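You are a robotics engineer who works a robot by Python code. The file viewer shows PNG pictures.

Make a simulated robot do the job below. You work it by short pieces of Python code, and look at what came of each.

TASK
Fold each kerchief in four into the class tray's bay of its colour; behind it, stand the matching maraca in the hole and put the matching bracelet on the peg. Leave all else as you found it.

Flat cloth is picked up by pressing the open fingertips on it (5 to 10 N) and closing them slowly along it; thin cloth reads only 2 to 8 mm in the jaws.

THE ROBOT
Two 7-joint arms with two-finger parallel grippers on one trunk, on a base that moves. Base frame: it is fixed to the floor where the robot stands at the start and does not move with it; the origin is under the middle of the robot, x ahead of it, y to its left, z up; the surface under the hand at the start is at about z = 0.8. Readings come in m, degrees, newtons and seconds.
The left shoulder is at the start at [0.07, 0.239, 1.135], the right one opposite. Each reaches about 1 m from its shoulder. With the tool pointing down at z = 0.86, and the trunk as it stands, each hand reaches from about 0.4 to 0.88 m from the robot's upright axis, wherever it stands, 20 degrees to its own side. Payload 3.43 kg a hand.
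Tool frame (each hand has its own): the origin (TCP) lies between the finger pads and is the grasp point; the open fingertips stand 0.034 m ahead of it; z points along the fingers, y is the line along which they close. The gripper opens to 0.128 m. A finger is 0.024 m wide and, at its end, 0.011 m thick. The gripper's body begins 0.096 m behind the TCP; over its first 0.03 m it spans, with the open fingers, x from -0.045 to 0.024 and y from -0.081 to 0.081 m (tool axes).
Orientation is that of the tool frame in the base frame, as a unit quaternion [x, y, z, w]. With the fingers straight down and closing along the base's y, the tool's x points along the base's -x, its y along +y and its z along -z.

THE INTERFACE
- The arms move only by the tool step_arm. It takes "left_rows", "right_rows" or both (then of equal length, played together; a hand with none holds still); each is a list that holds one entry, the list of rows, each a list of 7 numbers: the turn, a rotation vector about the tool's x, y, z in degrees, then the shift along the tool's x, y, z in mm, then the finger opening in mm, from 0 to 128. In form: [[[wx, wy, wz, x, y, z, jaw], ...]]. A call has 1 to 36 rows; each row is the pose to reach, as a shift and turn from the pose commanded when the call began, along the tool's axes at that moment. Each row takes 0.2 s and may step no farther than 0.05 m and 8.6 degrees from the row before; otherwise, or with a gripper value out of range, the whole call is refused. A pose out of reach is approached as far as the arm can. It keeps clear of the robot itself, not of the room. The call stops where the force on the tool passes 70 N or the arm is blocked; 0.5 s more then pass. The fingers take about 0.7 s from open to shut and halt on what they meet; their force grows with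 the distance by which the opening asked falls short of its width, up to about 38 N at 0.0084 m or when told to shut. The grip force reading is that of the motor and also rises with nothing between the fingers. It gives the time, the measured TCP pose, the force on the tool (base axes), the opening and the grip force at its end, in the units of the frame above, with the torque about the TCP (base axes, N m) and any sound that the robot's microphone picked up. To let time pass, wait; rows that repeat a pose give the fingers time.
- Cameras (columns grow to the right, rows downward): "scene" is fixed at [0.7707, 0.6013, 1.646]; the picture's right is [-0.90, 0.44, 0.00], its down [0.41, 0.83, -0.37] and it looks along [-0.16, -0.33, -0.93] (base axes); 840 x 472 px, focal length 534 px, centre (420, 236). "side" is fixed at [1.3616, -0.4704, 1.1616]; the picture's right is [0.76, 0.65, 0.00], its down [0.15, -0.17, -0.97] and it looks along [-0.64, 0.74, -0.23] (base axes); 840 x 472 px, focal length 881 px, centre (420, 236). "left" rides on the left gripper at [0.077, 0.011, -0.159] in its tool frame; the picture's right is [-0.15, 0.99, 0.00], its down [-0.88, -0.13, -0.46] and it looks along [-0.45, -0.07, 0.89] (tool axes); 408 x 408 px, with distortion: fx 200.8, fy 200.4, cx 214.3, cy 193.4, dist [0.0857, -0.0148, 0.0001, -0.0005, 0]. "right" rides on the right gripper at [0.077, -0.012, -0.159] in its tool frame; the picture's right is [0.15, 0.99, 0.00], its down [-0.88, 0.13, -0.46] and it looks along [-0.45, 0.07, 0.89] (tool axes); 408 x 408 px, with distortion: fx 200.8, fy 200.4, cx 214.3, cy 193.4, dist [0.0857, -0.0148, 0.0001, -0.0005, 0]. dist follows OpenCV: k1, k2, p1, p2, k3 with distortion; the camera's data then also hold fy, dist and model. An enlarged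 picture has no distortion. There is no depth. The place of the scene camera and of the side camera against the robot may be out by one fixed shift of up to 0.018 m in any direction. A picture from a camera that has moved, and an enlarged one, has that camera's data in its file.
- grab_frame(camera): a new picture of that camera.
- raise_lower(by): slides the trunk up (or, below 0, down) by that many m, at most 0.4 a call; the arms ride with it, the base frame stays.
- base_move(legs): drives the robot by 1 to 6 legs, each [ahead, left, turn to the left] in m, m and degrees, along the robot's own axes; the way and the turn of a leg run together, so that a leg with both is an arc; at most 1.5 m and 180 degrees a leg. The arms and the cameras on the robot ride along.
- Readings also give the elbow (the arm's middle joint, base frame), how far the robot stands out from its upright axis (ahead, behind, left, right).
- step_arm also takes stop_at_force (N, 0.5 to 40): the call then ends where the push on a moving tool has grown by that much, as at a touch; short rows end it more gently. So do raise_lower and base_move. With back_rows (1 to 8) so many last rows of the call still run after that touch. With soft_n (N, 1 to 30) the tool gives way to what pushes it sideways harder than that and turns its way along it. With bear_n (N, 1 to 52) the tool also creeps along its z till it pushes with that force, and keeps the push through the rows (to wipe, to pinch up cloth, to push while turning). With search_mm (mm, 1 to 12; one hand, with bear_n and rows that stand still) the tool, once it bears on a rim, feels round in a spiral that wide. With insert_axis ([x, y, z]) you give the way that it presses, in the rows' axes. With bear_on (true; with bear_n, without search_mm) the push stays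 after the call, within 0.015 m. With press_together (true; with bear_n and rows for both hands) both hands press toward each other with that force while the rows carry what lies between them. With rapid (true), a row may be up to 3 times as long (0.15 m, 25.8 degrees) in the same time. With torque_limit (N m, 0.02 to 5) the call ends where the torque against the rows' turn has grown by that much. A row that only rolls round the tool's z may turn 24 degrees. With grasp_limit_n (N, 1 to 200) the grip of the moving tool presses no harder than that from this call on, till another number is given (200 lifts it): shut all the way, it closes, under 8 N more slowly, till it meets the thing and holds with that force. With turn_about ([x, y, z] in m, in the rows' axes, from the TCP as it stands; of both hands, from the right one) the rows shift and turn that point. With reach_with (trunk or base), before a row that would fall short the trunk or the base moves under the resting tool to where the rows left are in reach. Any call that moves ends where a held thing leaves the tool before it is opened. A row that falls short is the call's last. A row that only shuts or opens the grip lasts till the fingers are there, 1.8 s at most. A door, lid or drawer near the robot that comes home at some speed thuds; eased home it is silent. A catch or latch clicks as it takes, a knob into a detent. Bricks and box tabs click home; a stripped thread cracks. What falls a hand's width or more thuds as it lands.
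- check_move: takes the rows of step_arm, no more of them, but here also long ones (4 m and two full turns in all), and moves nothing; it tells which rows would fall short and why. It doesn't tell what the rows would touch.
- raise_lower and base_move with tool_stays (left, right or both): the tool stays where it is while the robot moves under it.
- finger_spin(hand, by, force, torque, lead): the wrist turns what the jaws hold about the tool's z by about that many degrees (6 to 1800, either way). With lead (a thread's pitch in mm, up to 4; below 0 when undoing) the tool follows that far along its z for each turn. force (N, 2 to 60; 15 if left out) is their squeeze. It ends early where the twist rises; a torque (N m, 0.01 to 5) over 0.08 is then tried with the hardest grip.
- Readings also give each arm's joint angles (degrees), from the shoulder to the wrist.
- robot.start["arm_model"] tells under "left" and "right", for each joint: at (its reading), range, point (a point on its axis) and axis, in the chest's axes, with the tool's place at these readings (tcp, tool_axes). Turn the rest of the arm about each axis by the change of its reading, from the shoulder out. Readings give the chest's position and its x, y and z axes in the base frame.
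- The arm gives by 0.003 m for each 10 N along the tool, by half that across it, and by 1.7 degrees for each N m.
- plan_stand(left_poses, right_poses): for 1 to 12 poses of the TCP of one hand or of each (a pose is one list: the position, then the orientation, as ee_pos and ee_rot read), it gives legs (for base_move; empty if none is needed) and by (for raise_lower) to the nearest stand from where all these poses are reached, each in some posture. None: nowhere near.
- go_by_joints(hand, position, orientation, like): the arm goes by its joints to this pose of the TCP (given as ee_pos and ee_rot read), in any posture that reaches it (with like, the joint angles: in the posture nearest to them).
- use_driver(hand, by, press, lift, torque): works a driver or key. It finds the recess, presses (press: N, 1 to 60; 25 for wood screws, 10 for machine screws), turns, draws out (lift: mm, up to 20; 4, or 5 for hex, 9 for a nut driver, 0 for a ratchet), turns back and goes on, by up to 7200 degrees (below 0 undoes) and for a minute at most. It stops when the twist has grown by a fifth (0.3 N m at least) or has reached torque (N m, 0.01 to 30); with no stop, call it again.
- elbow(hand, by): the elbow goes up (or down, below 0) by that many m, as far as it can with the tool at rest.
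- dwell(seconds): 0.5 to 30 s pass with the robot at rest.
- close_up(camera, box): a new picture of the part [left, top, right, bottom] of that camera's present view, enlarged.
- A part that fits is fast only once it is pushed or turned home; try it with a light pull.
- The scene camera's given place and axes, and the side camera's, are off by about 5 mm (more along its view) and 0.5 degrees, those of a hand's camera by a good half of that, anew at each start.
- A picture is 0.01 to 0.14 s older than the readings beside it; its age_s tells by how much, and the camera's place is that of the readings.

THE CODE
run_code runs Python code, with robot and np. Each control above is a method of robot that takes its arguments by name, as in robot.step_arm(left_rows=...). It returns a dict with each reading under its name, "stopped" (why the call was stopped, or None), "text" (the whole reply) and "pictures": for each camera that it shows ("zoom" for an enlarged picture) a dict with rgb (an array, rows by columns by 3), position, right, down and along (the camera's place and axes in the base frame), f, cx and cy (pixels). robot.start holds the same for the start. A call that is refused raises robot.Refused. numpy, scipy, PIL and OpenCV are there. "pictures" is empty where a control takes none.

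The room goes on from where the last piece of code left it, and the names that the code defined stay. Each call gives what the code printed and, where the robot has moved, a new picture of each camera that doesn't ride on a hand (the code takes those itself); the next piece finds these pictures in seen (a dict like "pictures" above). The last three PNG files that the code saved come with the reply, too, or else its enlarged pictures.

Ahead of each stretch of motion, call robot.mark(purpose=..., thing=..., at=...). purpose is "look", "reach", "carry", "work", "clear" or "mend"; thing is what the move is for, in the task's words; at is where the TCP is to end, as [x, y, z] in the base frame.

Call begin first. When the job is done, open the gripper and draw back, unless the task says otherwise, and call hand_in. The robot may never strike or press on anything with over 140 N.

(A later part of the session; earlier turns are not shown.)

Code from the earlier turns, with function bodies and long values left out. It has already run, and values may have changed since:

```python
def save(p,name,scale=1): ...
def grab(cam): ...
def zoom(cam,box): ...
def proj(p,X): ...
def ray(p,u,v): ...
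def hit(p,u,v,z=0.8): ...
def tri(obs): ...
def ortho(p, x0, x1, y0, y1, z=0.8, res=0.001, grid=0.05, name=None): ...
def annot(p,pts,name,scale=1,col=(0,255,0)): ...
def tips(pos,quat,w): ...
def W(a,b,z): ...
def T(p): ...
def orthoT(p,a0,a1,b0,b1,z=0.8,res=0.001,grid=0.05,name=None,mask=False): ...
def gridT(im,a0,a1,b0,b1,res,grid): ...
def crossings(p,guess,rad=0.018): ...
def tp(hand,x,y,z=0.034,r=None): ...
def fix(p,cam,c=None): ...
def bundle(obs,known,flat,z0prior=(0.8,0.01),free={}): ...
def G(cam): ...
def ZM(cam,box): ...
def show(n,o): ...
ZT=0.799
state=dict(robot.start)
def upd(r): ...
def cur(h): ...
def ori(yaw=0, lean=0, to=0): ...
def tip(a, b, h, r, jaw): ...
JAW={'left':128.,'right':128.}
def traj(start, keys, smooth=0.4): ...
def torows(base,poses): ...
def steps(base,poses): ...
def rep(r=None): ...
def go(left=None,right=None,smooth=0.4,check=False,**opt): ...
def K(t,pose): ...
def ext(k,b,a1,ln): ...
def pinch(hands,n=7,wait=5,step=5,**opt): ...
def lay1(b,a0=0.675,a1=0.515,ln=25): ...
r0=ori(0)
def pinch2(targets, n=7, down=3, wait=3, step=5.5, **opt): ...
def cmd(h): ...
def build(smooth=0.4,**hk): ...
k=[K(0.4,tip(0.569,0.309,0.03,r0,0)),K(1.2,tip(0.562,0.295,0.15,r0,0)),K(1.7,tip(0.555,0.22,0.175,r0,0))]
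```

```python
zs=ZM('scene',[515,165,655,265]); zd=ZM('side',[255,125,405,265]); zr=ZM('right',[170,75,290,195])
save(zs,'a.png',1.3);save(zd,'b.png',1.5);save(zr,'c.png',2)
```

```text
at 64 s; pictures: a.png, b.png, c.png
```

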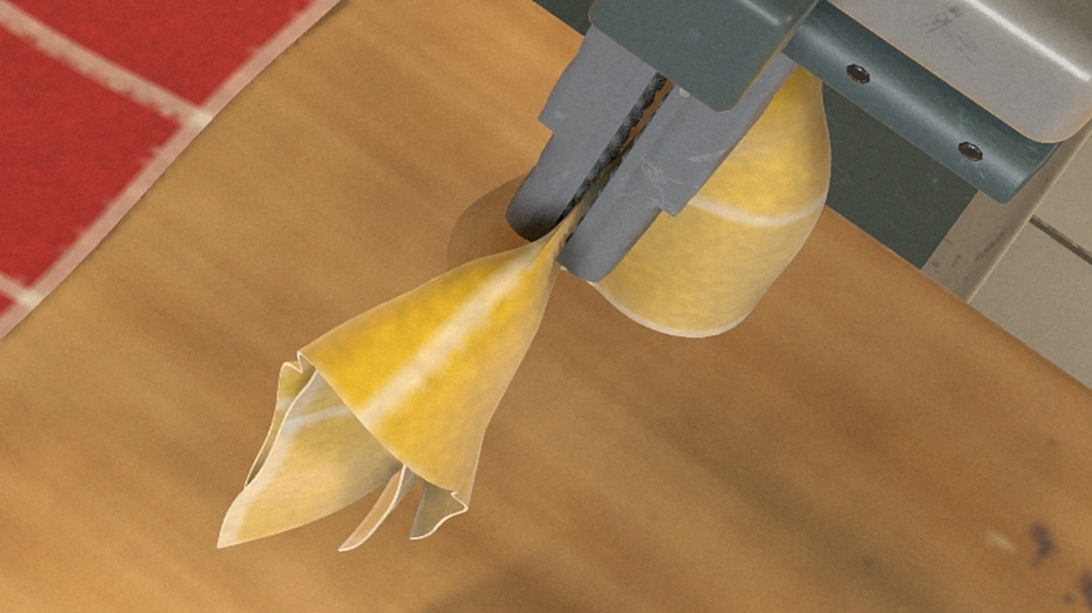

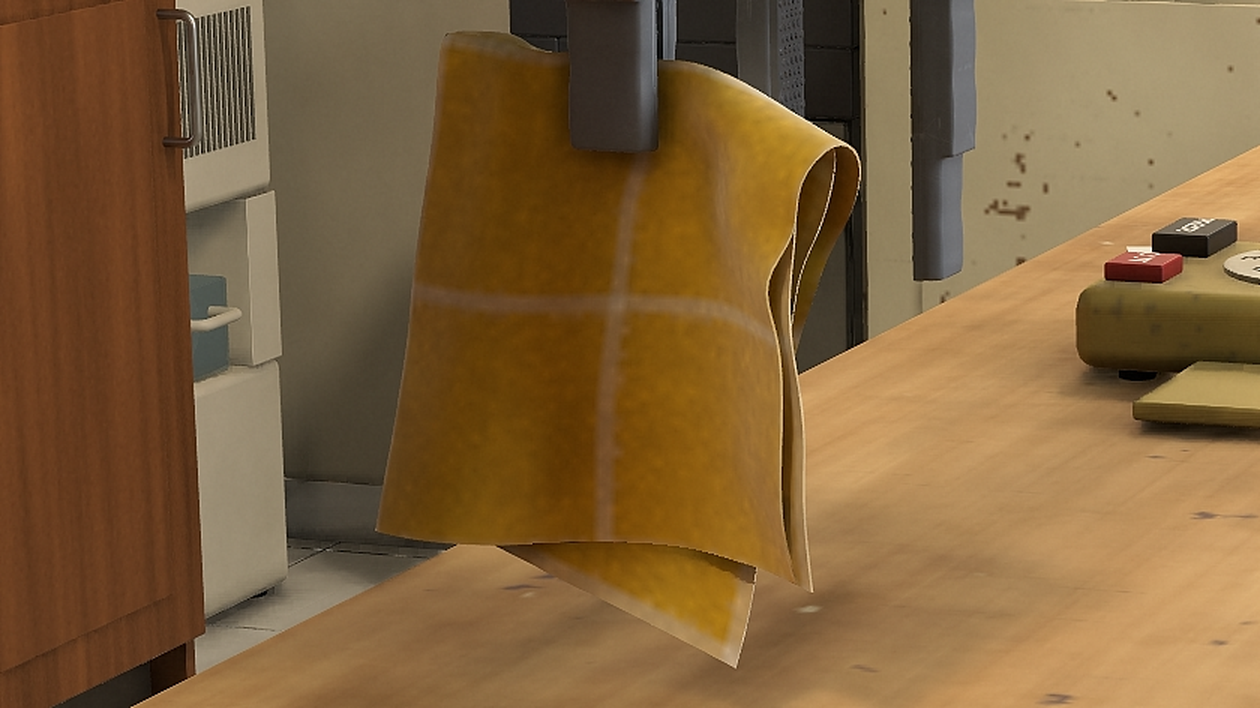

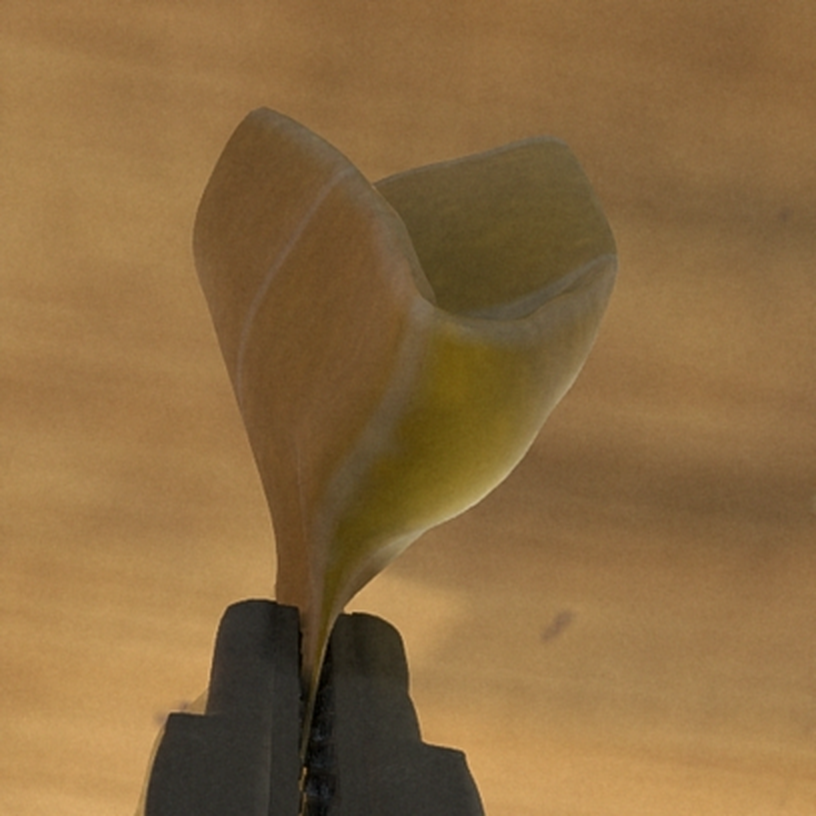

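```python
for n,a_,b_ in [('R inner',(218,547),(813,592)),('L inner',(339,550),(737,667)),('L outer?',(411,539),(737,667)),('R outer',(247,484),(795,585)),('far shoulder',(365,425),(842,146))]:
    Xp=show(n,[(zs,a_[0]/1.3,a_[1]/1.3),(zd,b_[0]/1.5,b_[1]/1.5)]); print('   below tips',round(ZT+0.1743-Xp[2],4))
Xp=show('R fold corner',[(zr,262/2,107/2),(zd,377/1.5,531/1.5)]);print(ZT+0.1743-Xp[2])
Xp=show('near shoulder',[(zr,425/2,305/2),(zd,446/1.5,35/1.5)]);print(ZT+0.1743-Xp[2])
zt=ZM('scene',[130,0,430,160])
orthoT(zt,0.40,0.72,-0.70,-0.18,z=0.828,res=0.0005,grid=0.02,name='a.png')
```

```text
R inner [0.6203 0.1967 0.8492] [0.0004, 0.0004]
   below tips 0.1241
L inner [0.5869 0.2195 0.8184] [0.0004, 0.0004]
   below tips 0.1549
L outer? [0.5761 0.2335 0.8161] [0.0055, 0.0055]
   below tips 0.1572
R outer [0.6099 0.194  0.8537] [0.0065, 0.0065]
   below tips 0.1196
far shoulder [0.6267 0.2125 0.9758] [0.0016, 0.0016]
   below tips -0.0025
R fold corner [0.4793 0.2017 0.8558] [0.0002, 0.0002]
0.11748365363519253
near shoulder [0.4963 0.2252 1.0018] [0.0003, 0.0003]
-0.028542722780489305
at 64 s; pictures: a.png
```

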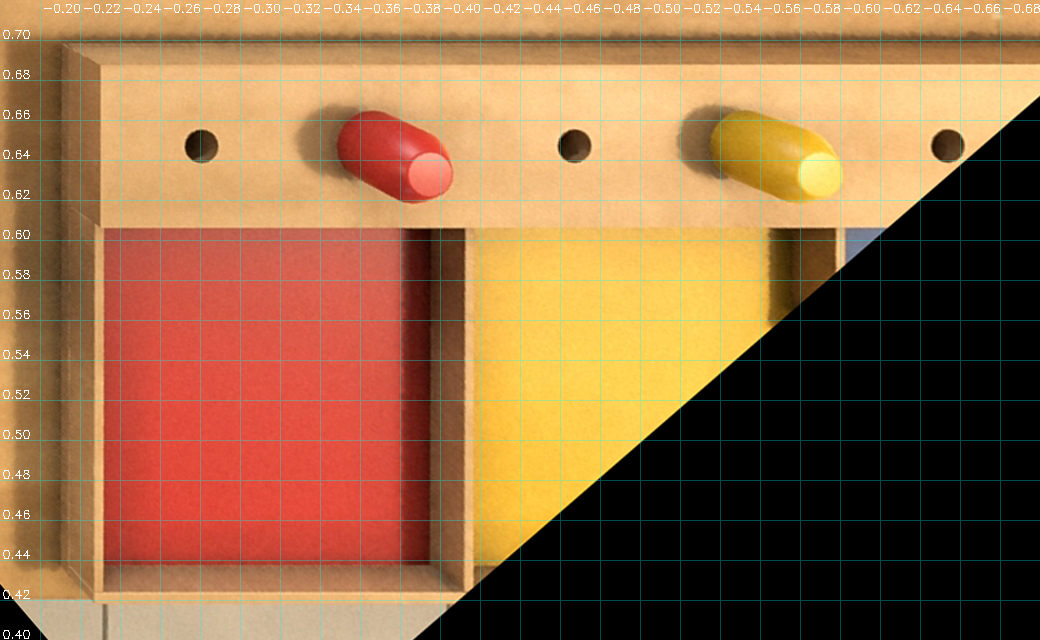

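```python
def layin(b_wall,a=0.518,t0=0.0,bend=0.147,hend=0.028,ln=25):
    # b_wall: the trailing wall's inner face
    return [K(t0+0.5,tip(a,b_wall+0.020,0.142,r0,0)),K(t0+0.9,tip(a,b_wall-0.015,0.122,ori(0,3,-90),0)),
            K(t0+1.7,tip(a,b_wall-0.085,0.080,ori(0,14,-90),0)),K(t0+2.4,tip(a,b_wall-bend+0.012,hend+0.008,ori(0,ln,-90),0)),K(t0+2.6,tip(a,b_wall-bend,hend,ori(0,ln,-90),0))]
k=[K(0.5,tip(0.55,0.15,0.195,r0,0)),K(3.0,tip(0.52,-0.30,0.195,r0,0)),K(3.4,tip(0.518,-0.36,0.18,r0,0))]+layin(-0.417,t0=3.4)
go(right=k,check=True)
```

```text
right rows 32 max step 0.036 m 3.1 deg
right hand would fall short: row 27, 28, 29, 30, 31, 32 (row 27: joint 7 at its end (1 is at the shoulder); short by 0.008 m and 1.0 degrees; another posture of the arm reaches the last pose; with reach_with the robot looks for a place from which the rows are in reach)
at 64 s; pictures: scene, side
```

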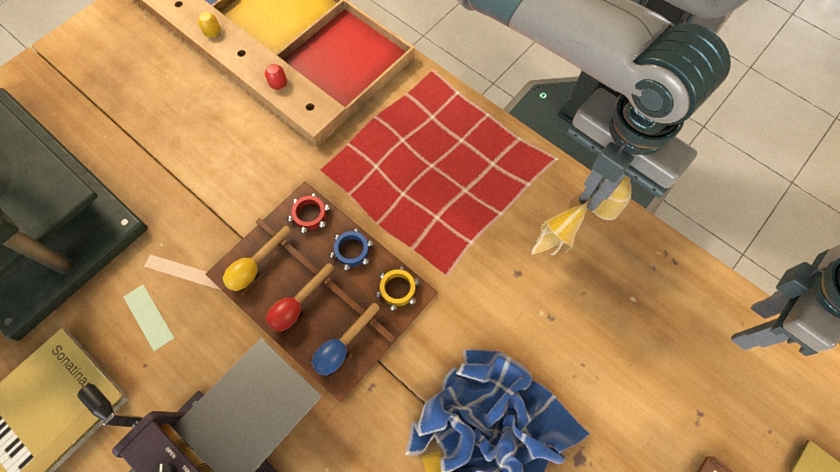

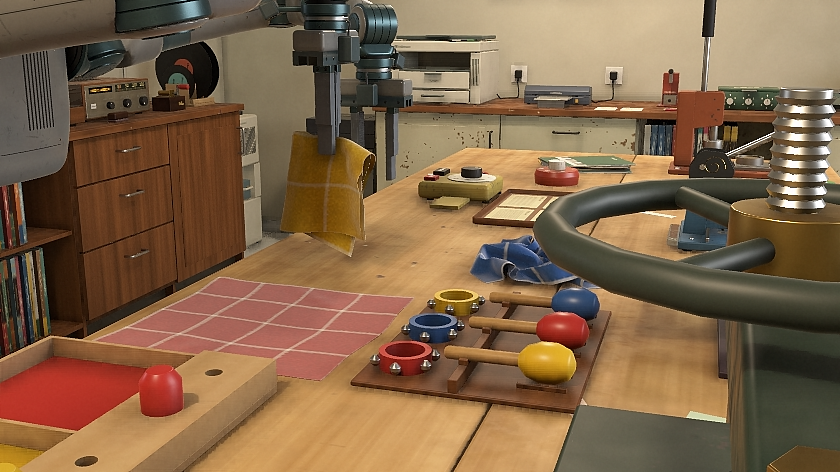

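```python
rB=ori(-180)
def layin(b_wall,a=0.518,t0=0.0,bend=0.147,hend=0.028,ln=25):
    return [K(t0+0.5,tip(a,b_wall+0.020,0.142,rB,0)),K(t0+0.9,tip(a,b_wall-0.015,0.122,ori(-180,3,-90),0)),
            K(t0+1.7,tip(a,b_wall-0.085,0.080,ori(-180,14,-90),0)),K(t0+2.4,tip(a,b_wall-bend+0.012,hend+0.008,ori(-180,ln,-90),0)),K(t0+2.6,tip(a,b_wall-bend,hend,ori(-180,ln,-90),0))]
k=[K(0.5,tip(0.55,0.165,0.195,ori(-20),0)),K(2.2,tip(0.535,-0.08,0.195,ori(-90),0)),K(4.4,tip(0.515,-0.345,0.19,rB,0))]
go(right=k+layin(-0.417,t0=4.2)[1:],check=True)
robot.mark(purpose='carry',thing='yellow kerchief',at=tip(0.515,-0.564,0.028,ori(-180,25,-90),0)[0].round(3).tolist())
r=go(right=k)
save(G('right'),'a.png',2);save(ZM('scene',[150,0,430,160]),'b.png');save(ZM('side',[0,200,400,472]),'c.png')
```

```text
right rows 36 max step 0.032 m 8.2 deg
every row is in reach
right rows 24 max step 0.029 m 8.2 deg
left tip a,b,h [0.5196 0.4992 0.0897] w 47.7 gf 0.0 F [0.5, 0.3, 0.3] J [116.1, 65.0, -119.9, 111.5, 97.7, -80.2, -49.0] elb [-0.048, 0.735, 1.211]
right tip a,b,h [ 0.5171 -0.3466  0.1888] w 3.0 gf 7.9 F [0.0, -0.2, -0.4] J [107.5, 70.7, -91.6, 112.5, -79.3, 101.2, 44.1] elb [0.451, -0.41, 1.186]
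t 69.9 base [-0.0261, 0.0659, 24.9] chest [-0.0244, 0.0669, 1.1349] stopped None
{"right joints allow a turn about the tool's z of": [130.0, -210.0]}
at 70 s; pictures: scene, side, a.png, b.png, c.png
```

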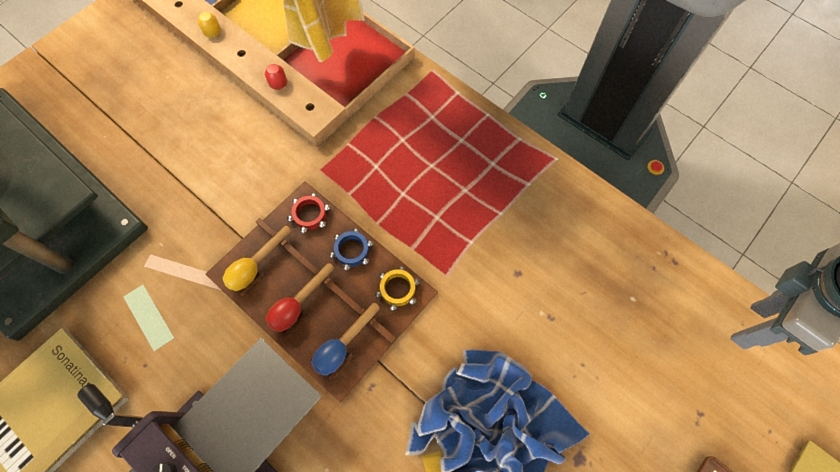

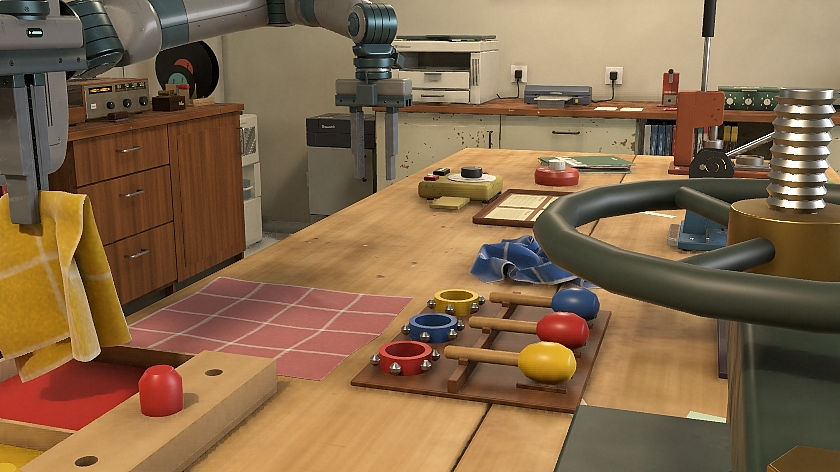

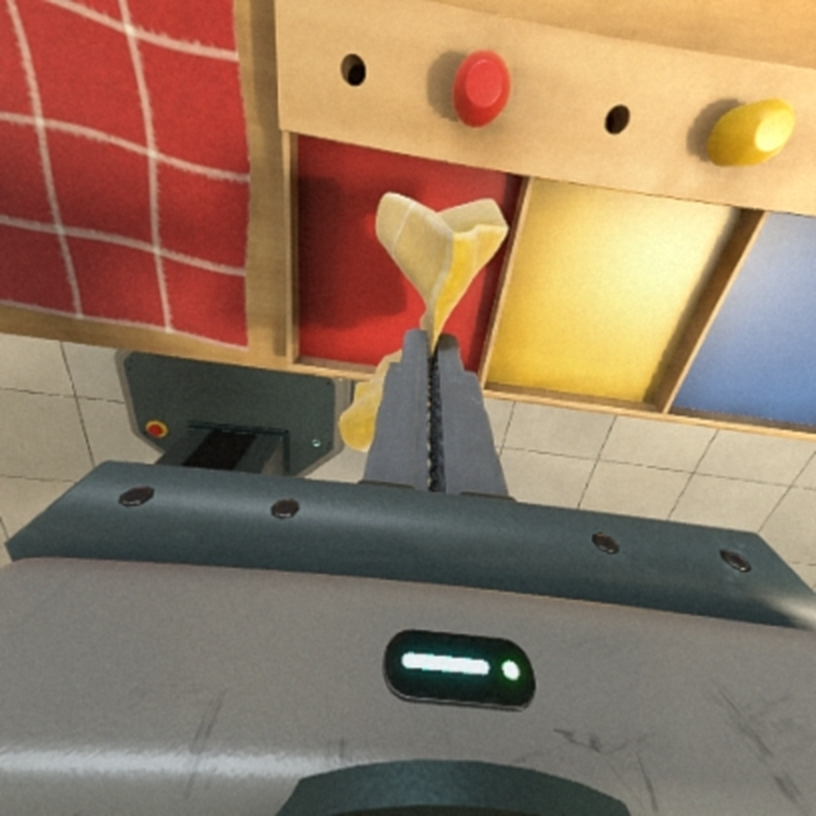

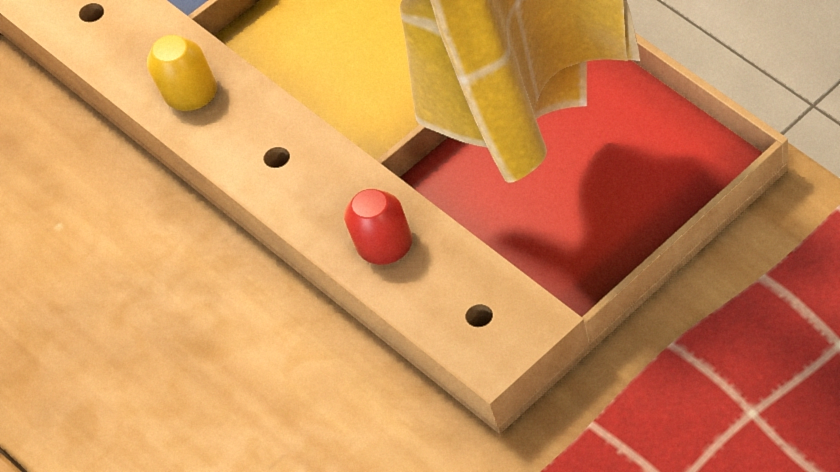

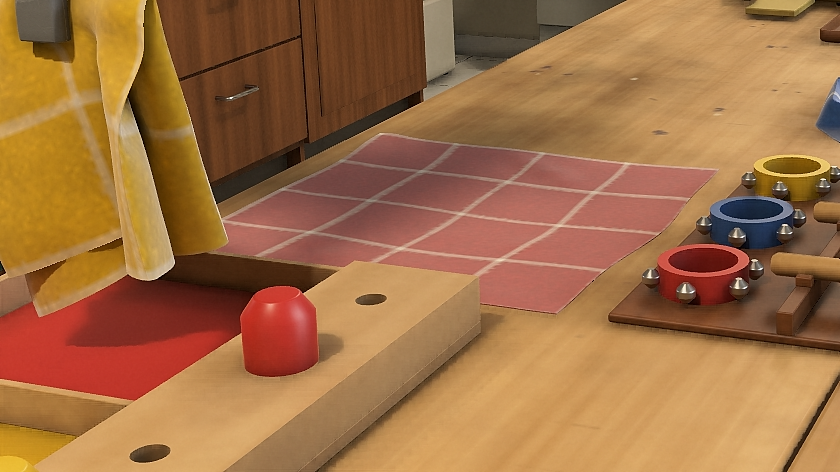

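```python
Rtray=zoom('right',[120,0,408,230]); Rtray_full=grab('right')
k=layin(-0.417,a=0.514,t0=0.1)
r=go(right=k)
save(G('right'),'a.png',2);save(ZM('scene',[150,0,430,160]),'b.png');save(ZM('side',[0,300,306,472]),'c.png')
```

```text
right rows 16 max step 0.023 m 3.1 deg
left tip a,b,h [0.5196 0.4987 0.0899] w 47.7 gf 0.0 F [0.2, -0.1, 0.4] J [116.0, 65.0, -119.9, 111.5, 97.7, -80.1, -49.0] elb [-0.048, 0.735, 1.211]
right tip a,b,h [ 0.5134 -0.5628  0.0267] w 3.0 gf 8.0 F [0.0, 0.5, -0.9] J [85.4, 80.9, -95.1, 68.1, -62.4, 86.2, -13.7] elb [0.402, -0.46, 1.124]
t 73.7 base [-0.0261, 0.0659, 24.9] chest [-0.0244, 0.0662, 1.1349] stopped None
{"right joints allow a turn about the tool's z of": [190.0, -160.0]}
at 74 s; pictures: scene, side, a.png, b.png, c.png
```

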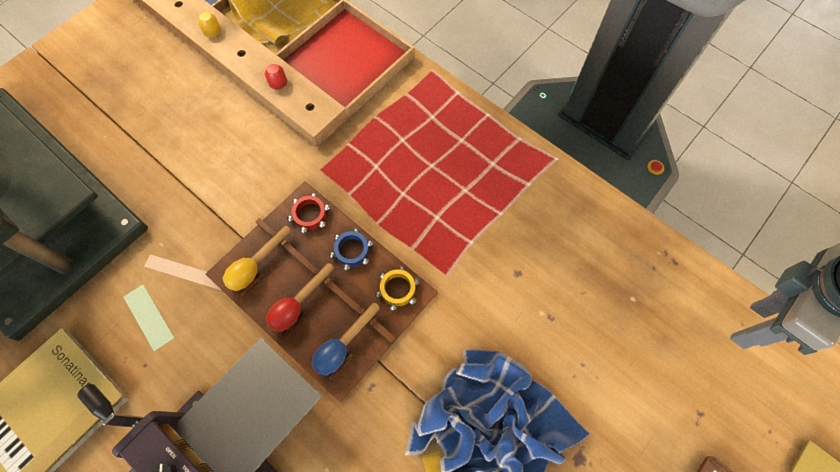

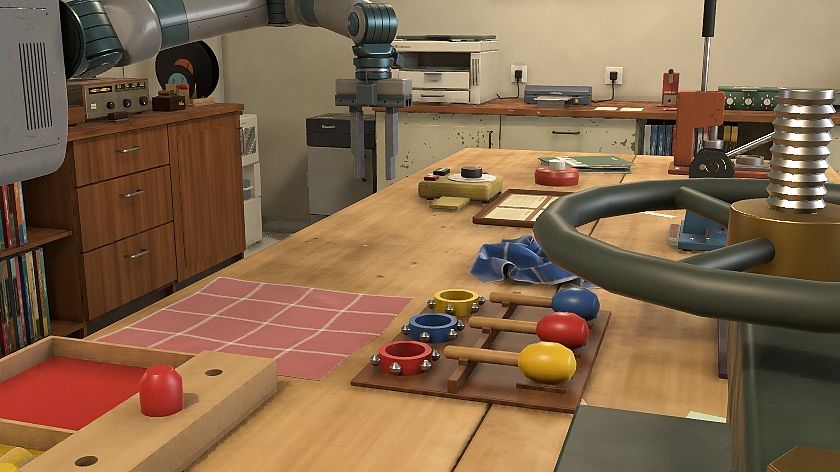

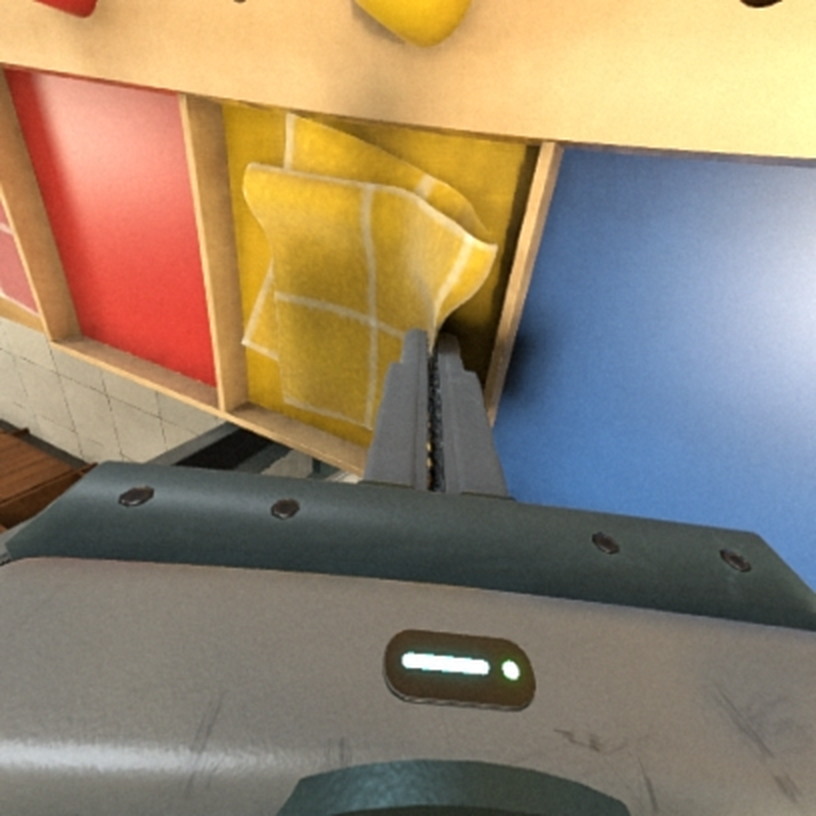

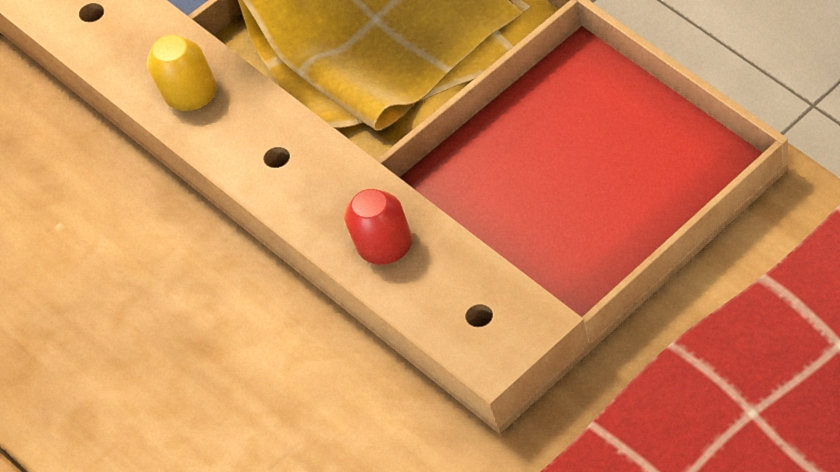

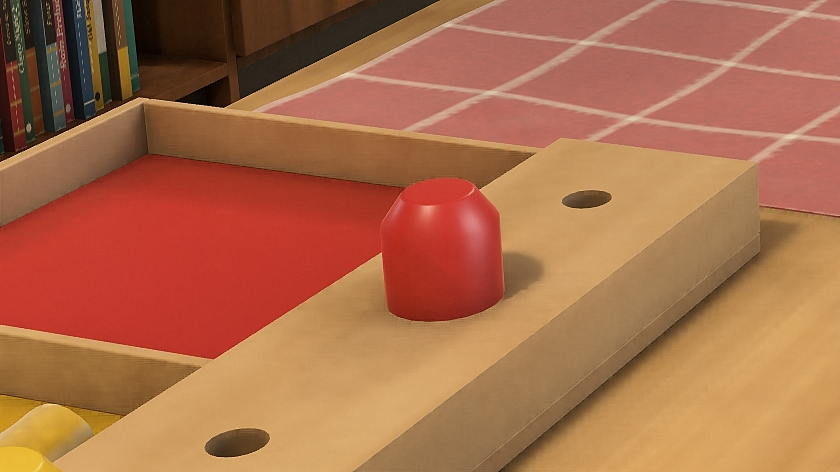

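```python
zr=ZM('right',[100,30,300,240])
orthoT(zr,0.40,0.64,-0.62,-0.39,z=0.810,res=0.0003,grid=0.02,name='a.png');save(zr,'b.png',2);save(ZM('scene',[205,0,355,60]),'c.png')
```

```text
at 74 s; pictures: a.png, b.png, c.png
```

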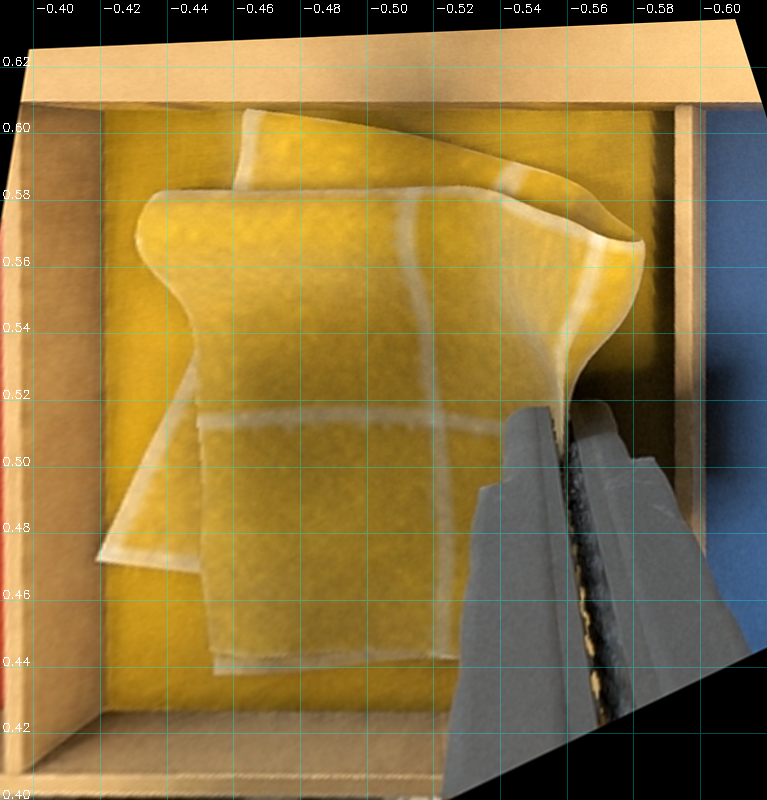

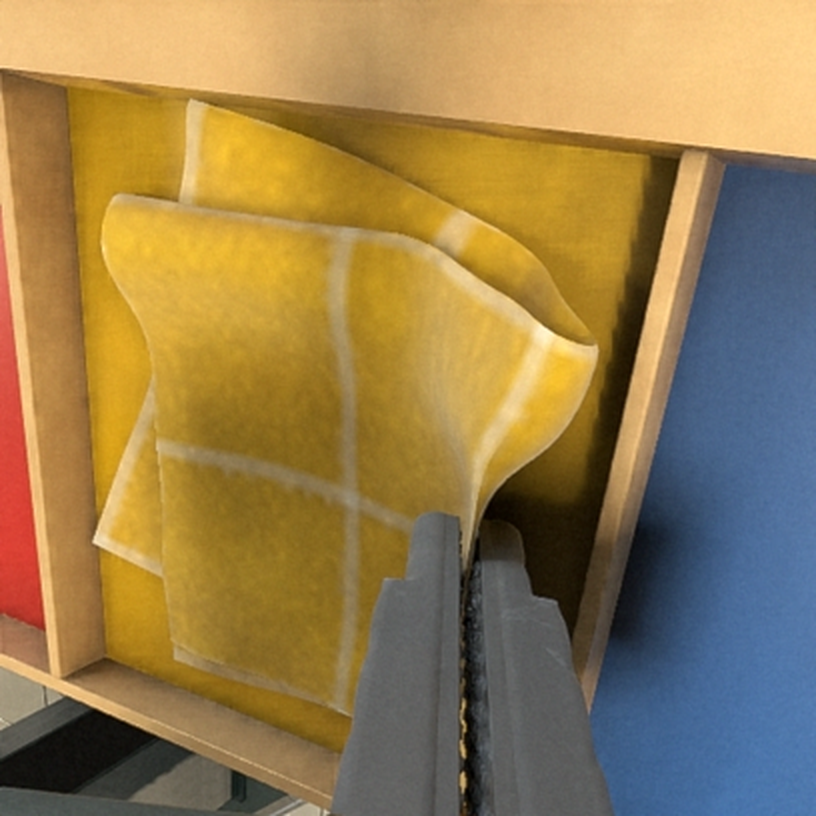

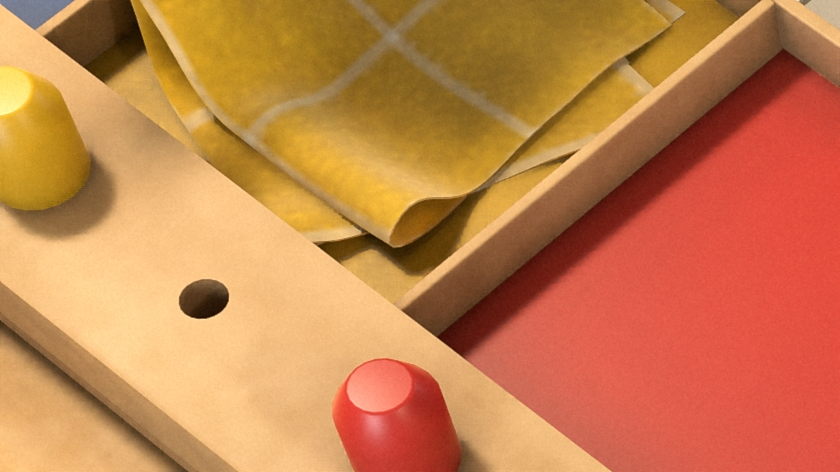

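```python
rY=ori(-167,25,-77)
k=[K(0.9,tip(0.531,-0.560,0.026,rY,0))]
robot.mark(purpose='carry',thing='yellow kerchief',at=k[-1][1].round(3).tolist())
r=go(right=k)
zr=ZM('right',[100,30,300,240])
orthoT(zr,0.40,0.64,-0.62,-0.39,z=0.810,res=0.0003,grid=0.02,name='a.png');save(ZM('scene',[205,0,355,60]),'c.png')
```

```text
right rows 7 max step 0.005 m 3.0 deg
left tip a,b,h [0.5196 0.4987 0.0899] w 47.7 gf 0.0 F [0.5, 0.4, 0.2] J [116.0, 65.0, -119.9, 111.5, 97.7, -80.1, -49.0] elb [-0.048, 0.735, 1.2121]
right tip a,b,h [ 0.5309 -0.5596  0.0258] w 3.0 gf 8.4 F [0.1, 0.0, -1.4] J [88.0, 74.4, -98.9, 60.1, -62.6, 91.5, -27.3] elb [0.438, -0.428, 1.126]
t 76.2 base [-0.0261, 0.0659, 24.9] chest [-0.0242, 0.0663, 1.1353] stopped None
{"right joints allow a turn about the tool's z of": [200.0, -140.0]}
at 76 s; pictures: scene, side, a.png, c.png
```

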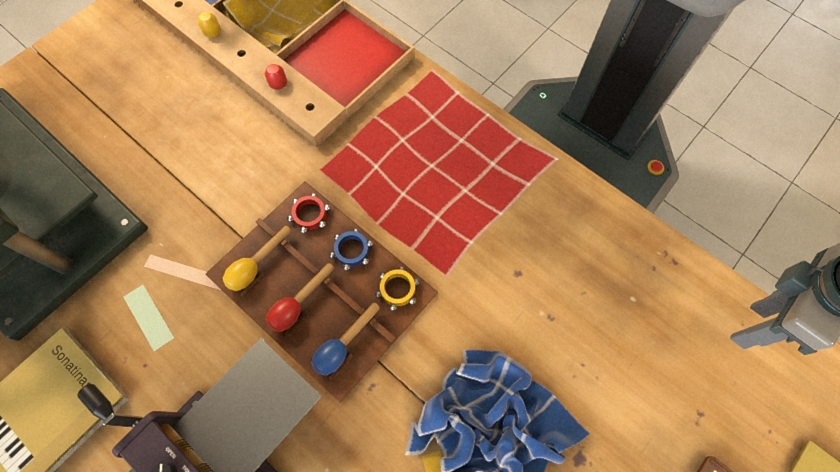

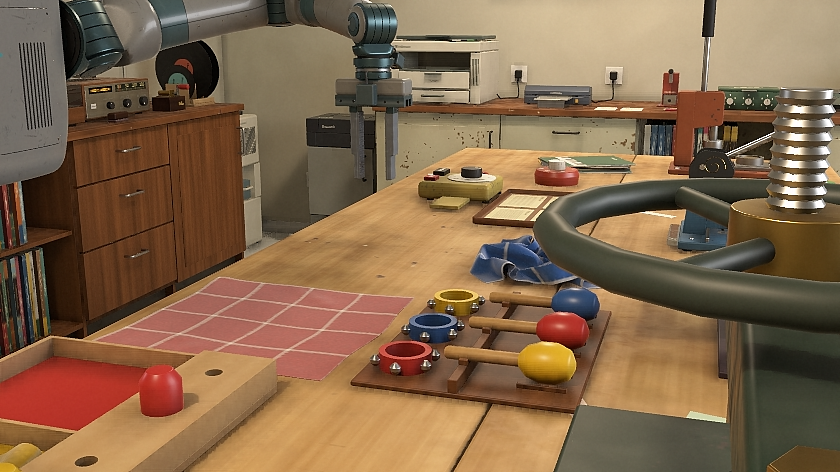

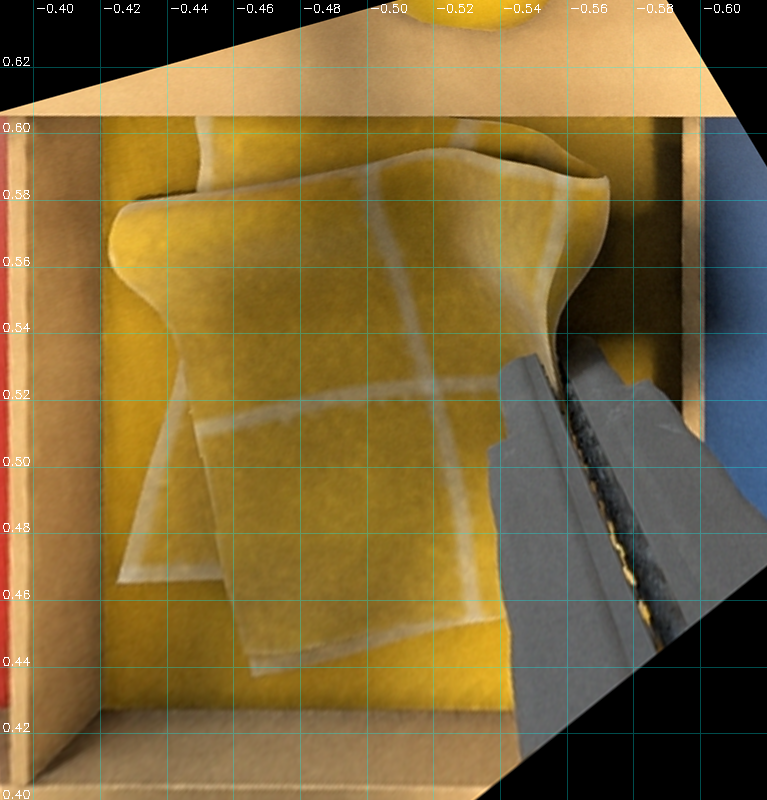

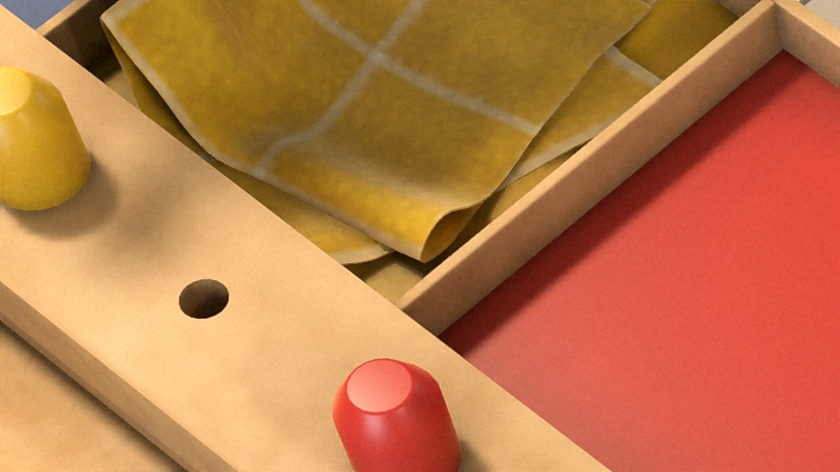

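```python
d=np.array([np.cos(np.radians(-77)),np.sin(np.radians(-77))])
k=[K(0.3,tip(0.531,-0.560,0.026,rY,18)),K(0.9,tip(0.531+0.018*d[0],-0.560+0.018*d[1],0.062,rY,20)),K(1.3,tip(0.54,-0.565,0.085,ori(-168,15,-77),35)),K(2.0,tip(0.555,-0.51,0.07,ori(-168),55))]
robot.mark(purpose='clear',thing='yellow kerchief',at=k[-1][1].round(3).tolist())
r=go(right=k)
zr=ZM('right',[90,60,330,260])
orthoT(zr,0.40,0.64,-0.62,-0.39,z=0.812,res=0.0003,grid=0.02,name='a.png');save(zr,'b.png',2);save(ZM('scene',[205,0,355,60]),'c.png')
```

```text
right rows 12 max step 0.019 m 4.6 deg
left tip a,b,h [0.5196 0.4989 0.0898] w 47.7 gf 0.1 F [0.6, 0.1, 0.0] J [116.0, 65.0, -119.9, 111.5, 97.7, -80.1, -49.0] elb [-0.048, 0.735, 1.2121]
right tip a,b,h [ 0.5545 -0.5098  0.0703] w 56.0 gf 0.0 F [0.5, -0.1, 0.1] J [96.7, 77.1, -97.4, 91.7, -88.7, 88.6, 4.1] elb [0.423, -0.442, 1.146]
t 79.4 base [-0.0261, 0.0659, 24.9] chest [-0.0244, 0.0665, 1.1353] stopped None
{"right joints allow a turn about the tool's z of": [160.0, -170.0]}
at 79 s; pictures: scene, side, a.png, b.png, c.png
```

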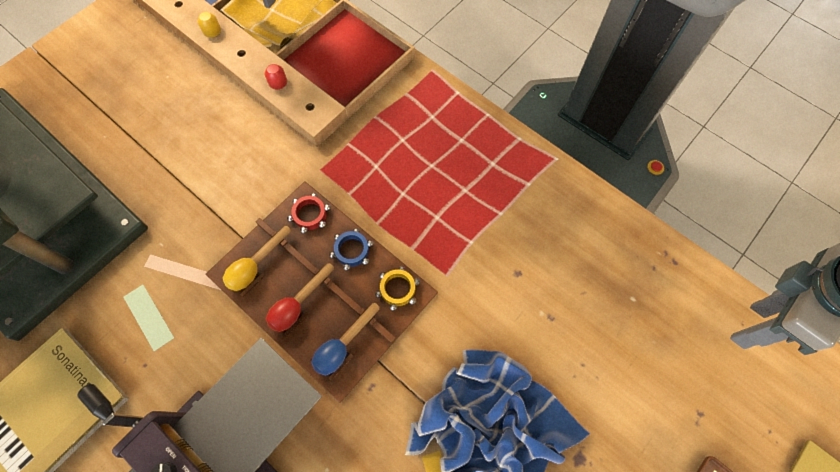

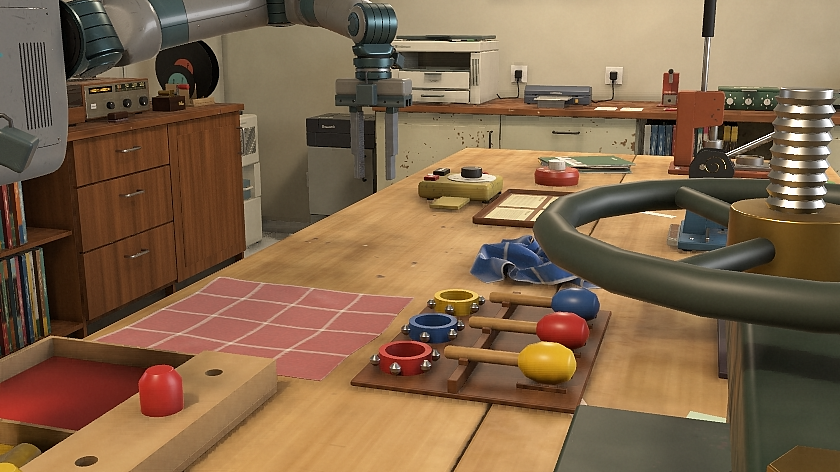

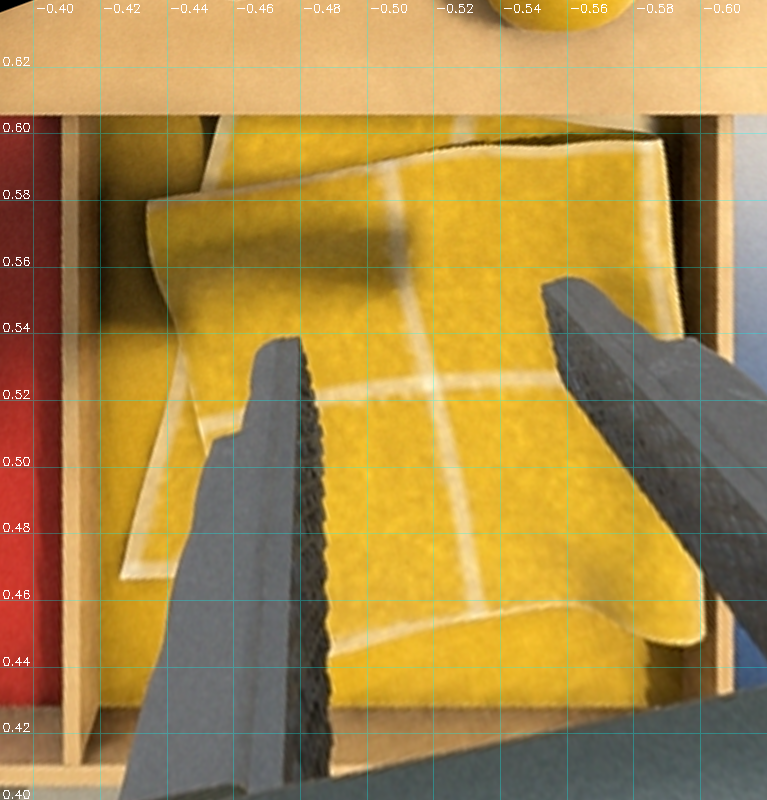

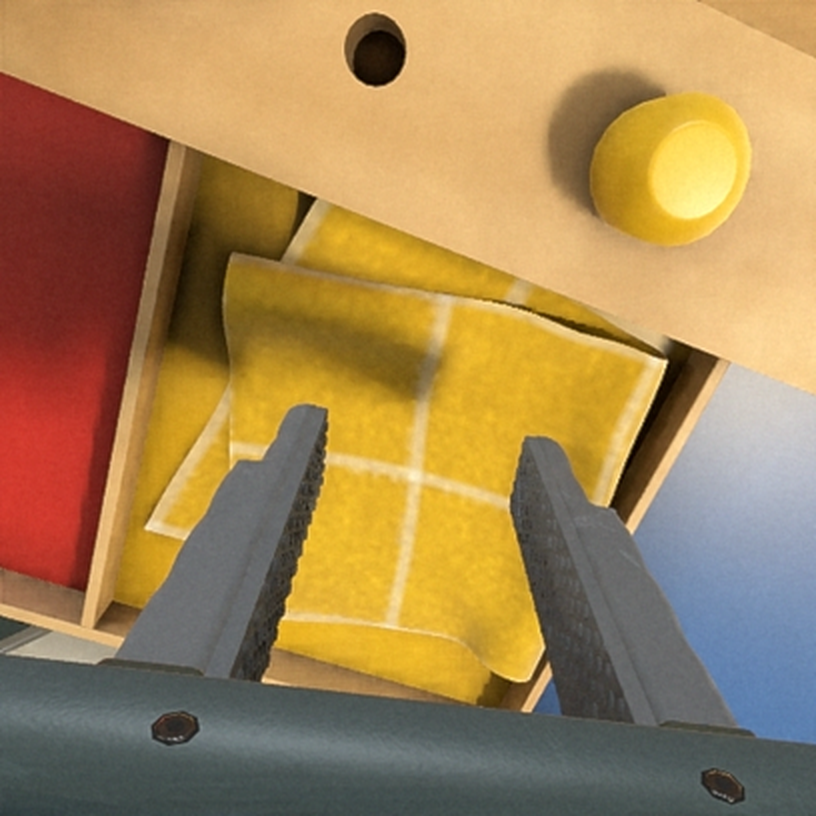

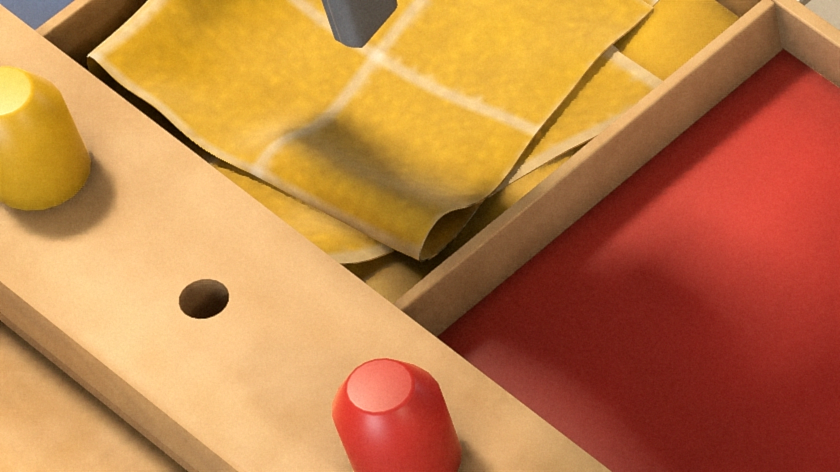

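```python
Ryel=[zoom('right',[140,0,408,150])]
p0=tip(0.5785,-0.4925,0.016,ori(-169),50)
robot.mark(purpose='mend',thing='yellow kerchief',at=tip(0.593,-0.504,0.011,ori(-180),50)[0].round(3).tolist())
r=go(right=[K(0.6,tip(0.5785,-0.494,0.042,ori(-169),50)),K(1.1,p0)])
save(ZM('right',[110,80,310,260]),'a.png',2);save(ZM('scene',[205,0,355,60]),'c.png')
```

```text
right rows 8 max step 0.013 m 0.4 deg
left tip a,b,h [0.5196 0.499  0.0898] w 47.7 gf 0.1 F [0.9, 0.1, 0.0] J [116.1, 65.0, -119.9, 111.5, 97.7, -80.2, -49.0] elb [-0.048, 0.735, 1.211]
right tip a,b,h [ 0.5788 -0.4922  0.0163] w 49.9 gf 0.0 F [0.1, -0.1, 0.6] J [93.3, 72.6, -101.9, 88.3, -88.7, 81.3, 6.2] elb [0.448, -0.419, 1.138]
t 81.3 base [-0.0261, 0.0659, 24.9] chest [-0.0242, 0.0667, 1.135] stopped None
{"right joints allow a turn about the tool's z of": [160.0, -170.0]}
at 81 s; pictures: scene, side, a.png, c.png
```

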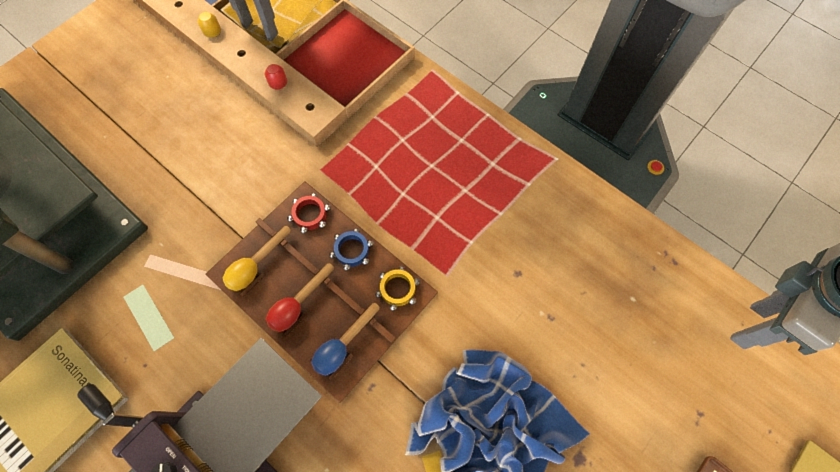

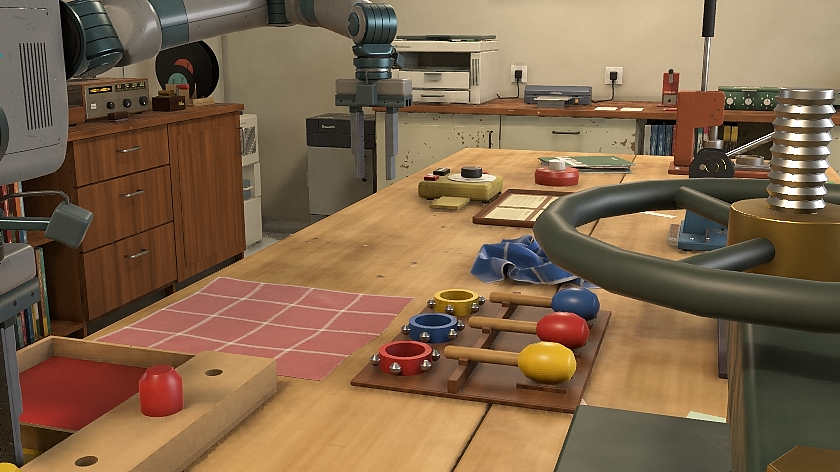

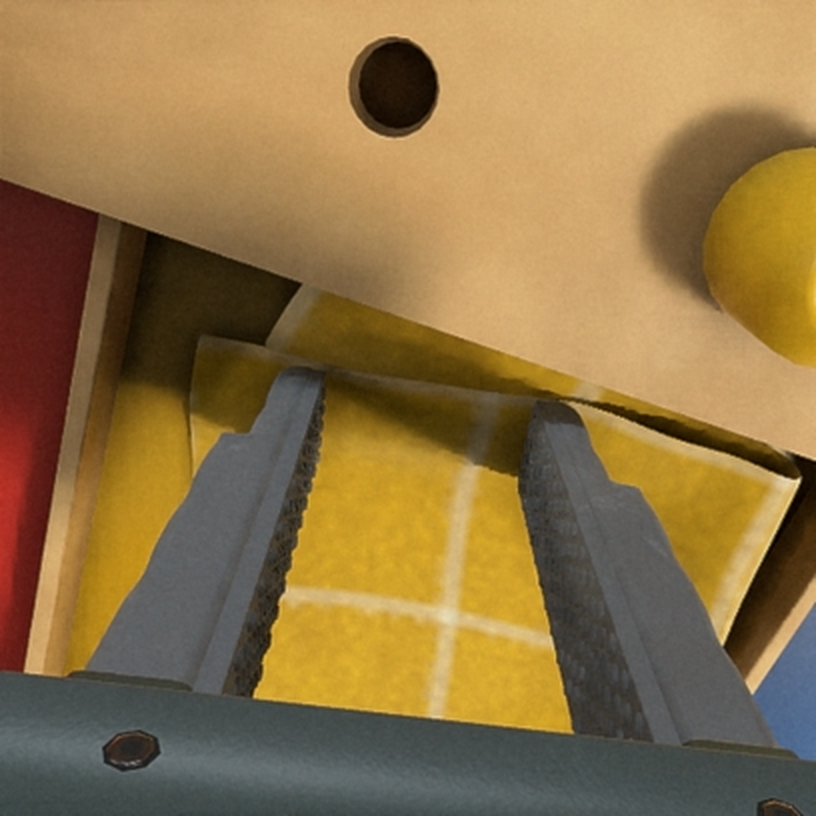

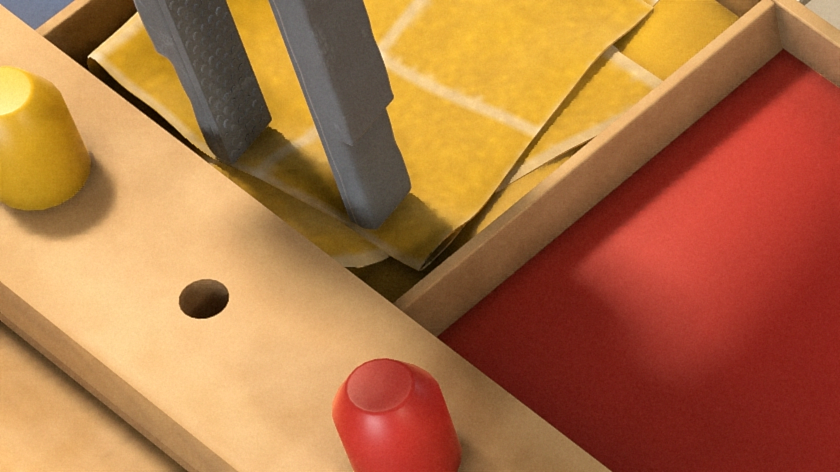

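```python
Ryel.append(zoom('right',[140,40,408,200]))
k=[K(0.8,tip(0.5788,-0.4922,0.0163,ori(-169),50)),K(2.0,tip(0.5920,-0.505,0.0163,ori(-181),50))]
r=go(right=k,smooth=0.2,bear_n=3)
save(ZM('right',[110,80,310,260]),'a.png',2);save(ZM('scene',[205,0,355,60]),'c.png')
```

```text
right rows 11 max step 0.003 m 2.0 deg
left tip a,b,h [0.5193 0.4992 0.0898] w 47.7 gf 0.0 F [0.3, 0.2, 0.2] J [116.0, 65.0, -119.9, 111.4, 97.7, -80.1, -49.0] elb [-0.047, 0.735, 1.211]
right tip a,b,h [ 0.59   -0.5049  0.0122] w 49.9 gf 0.1 F [-4.3, -1.7, 4.9] J [92.2, 71.3, -101.3, 83.9, -88.1, 80.9, 15.2] elb [0.455, -0.411, 1.135]
t 84.0 base [-0.0261, 0.0659, 24.9] chest [-0.0253, 0.0666, 1.135] stopped None
{"right joints allow a turn about the tool's z of": [150.0, -180.0]}
at 84 s; pictures: scene, side, a.png, c.png
```

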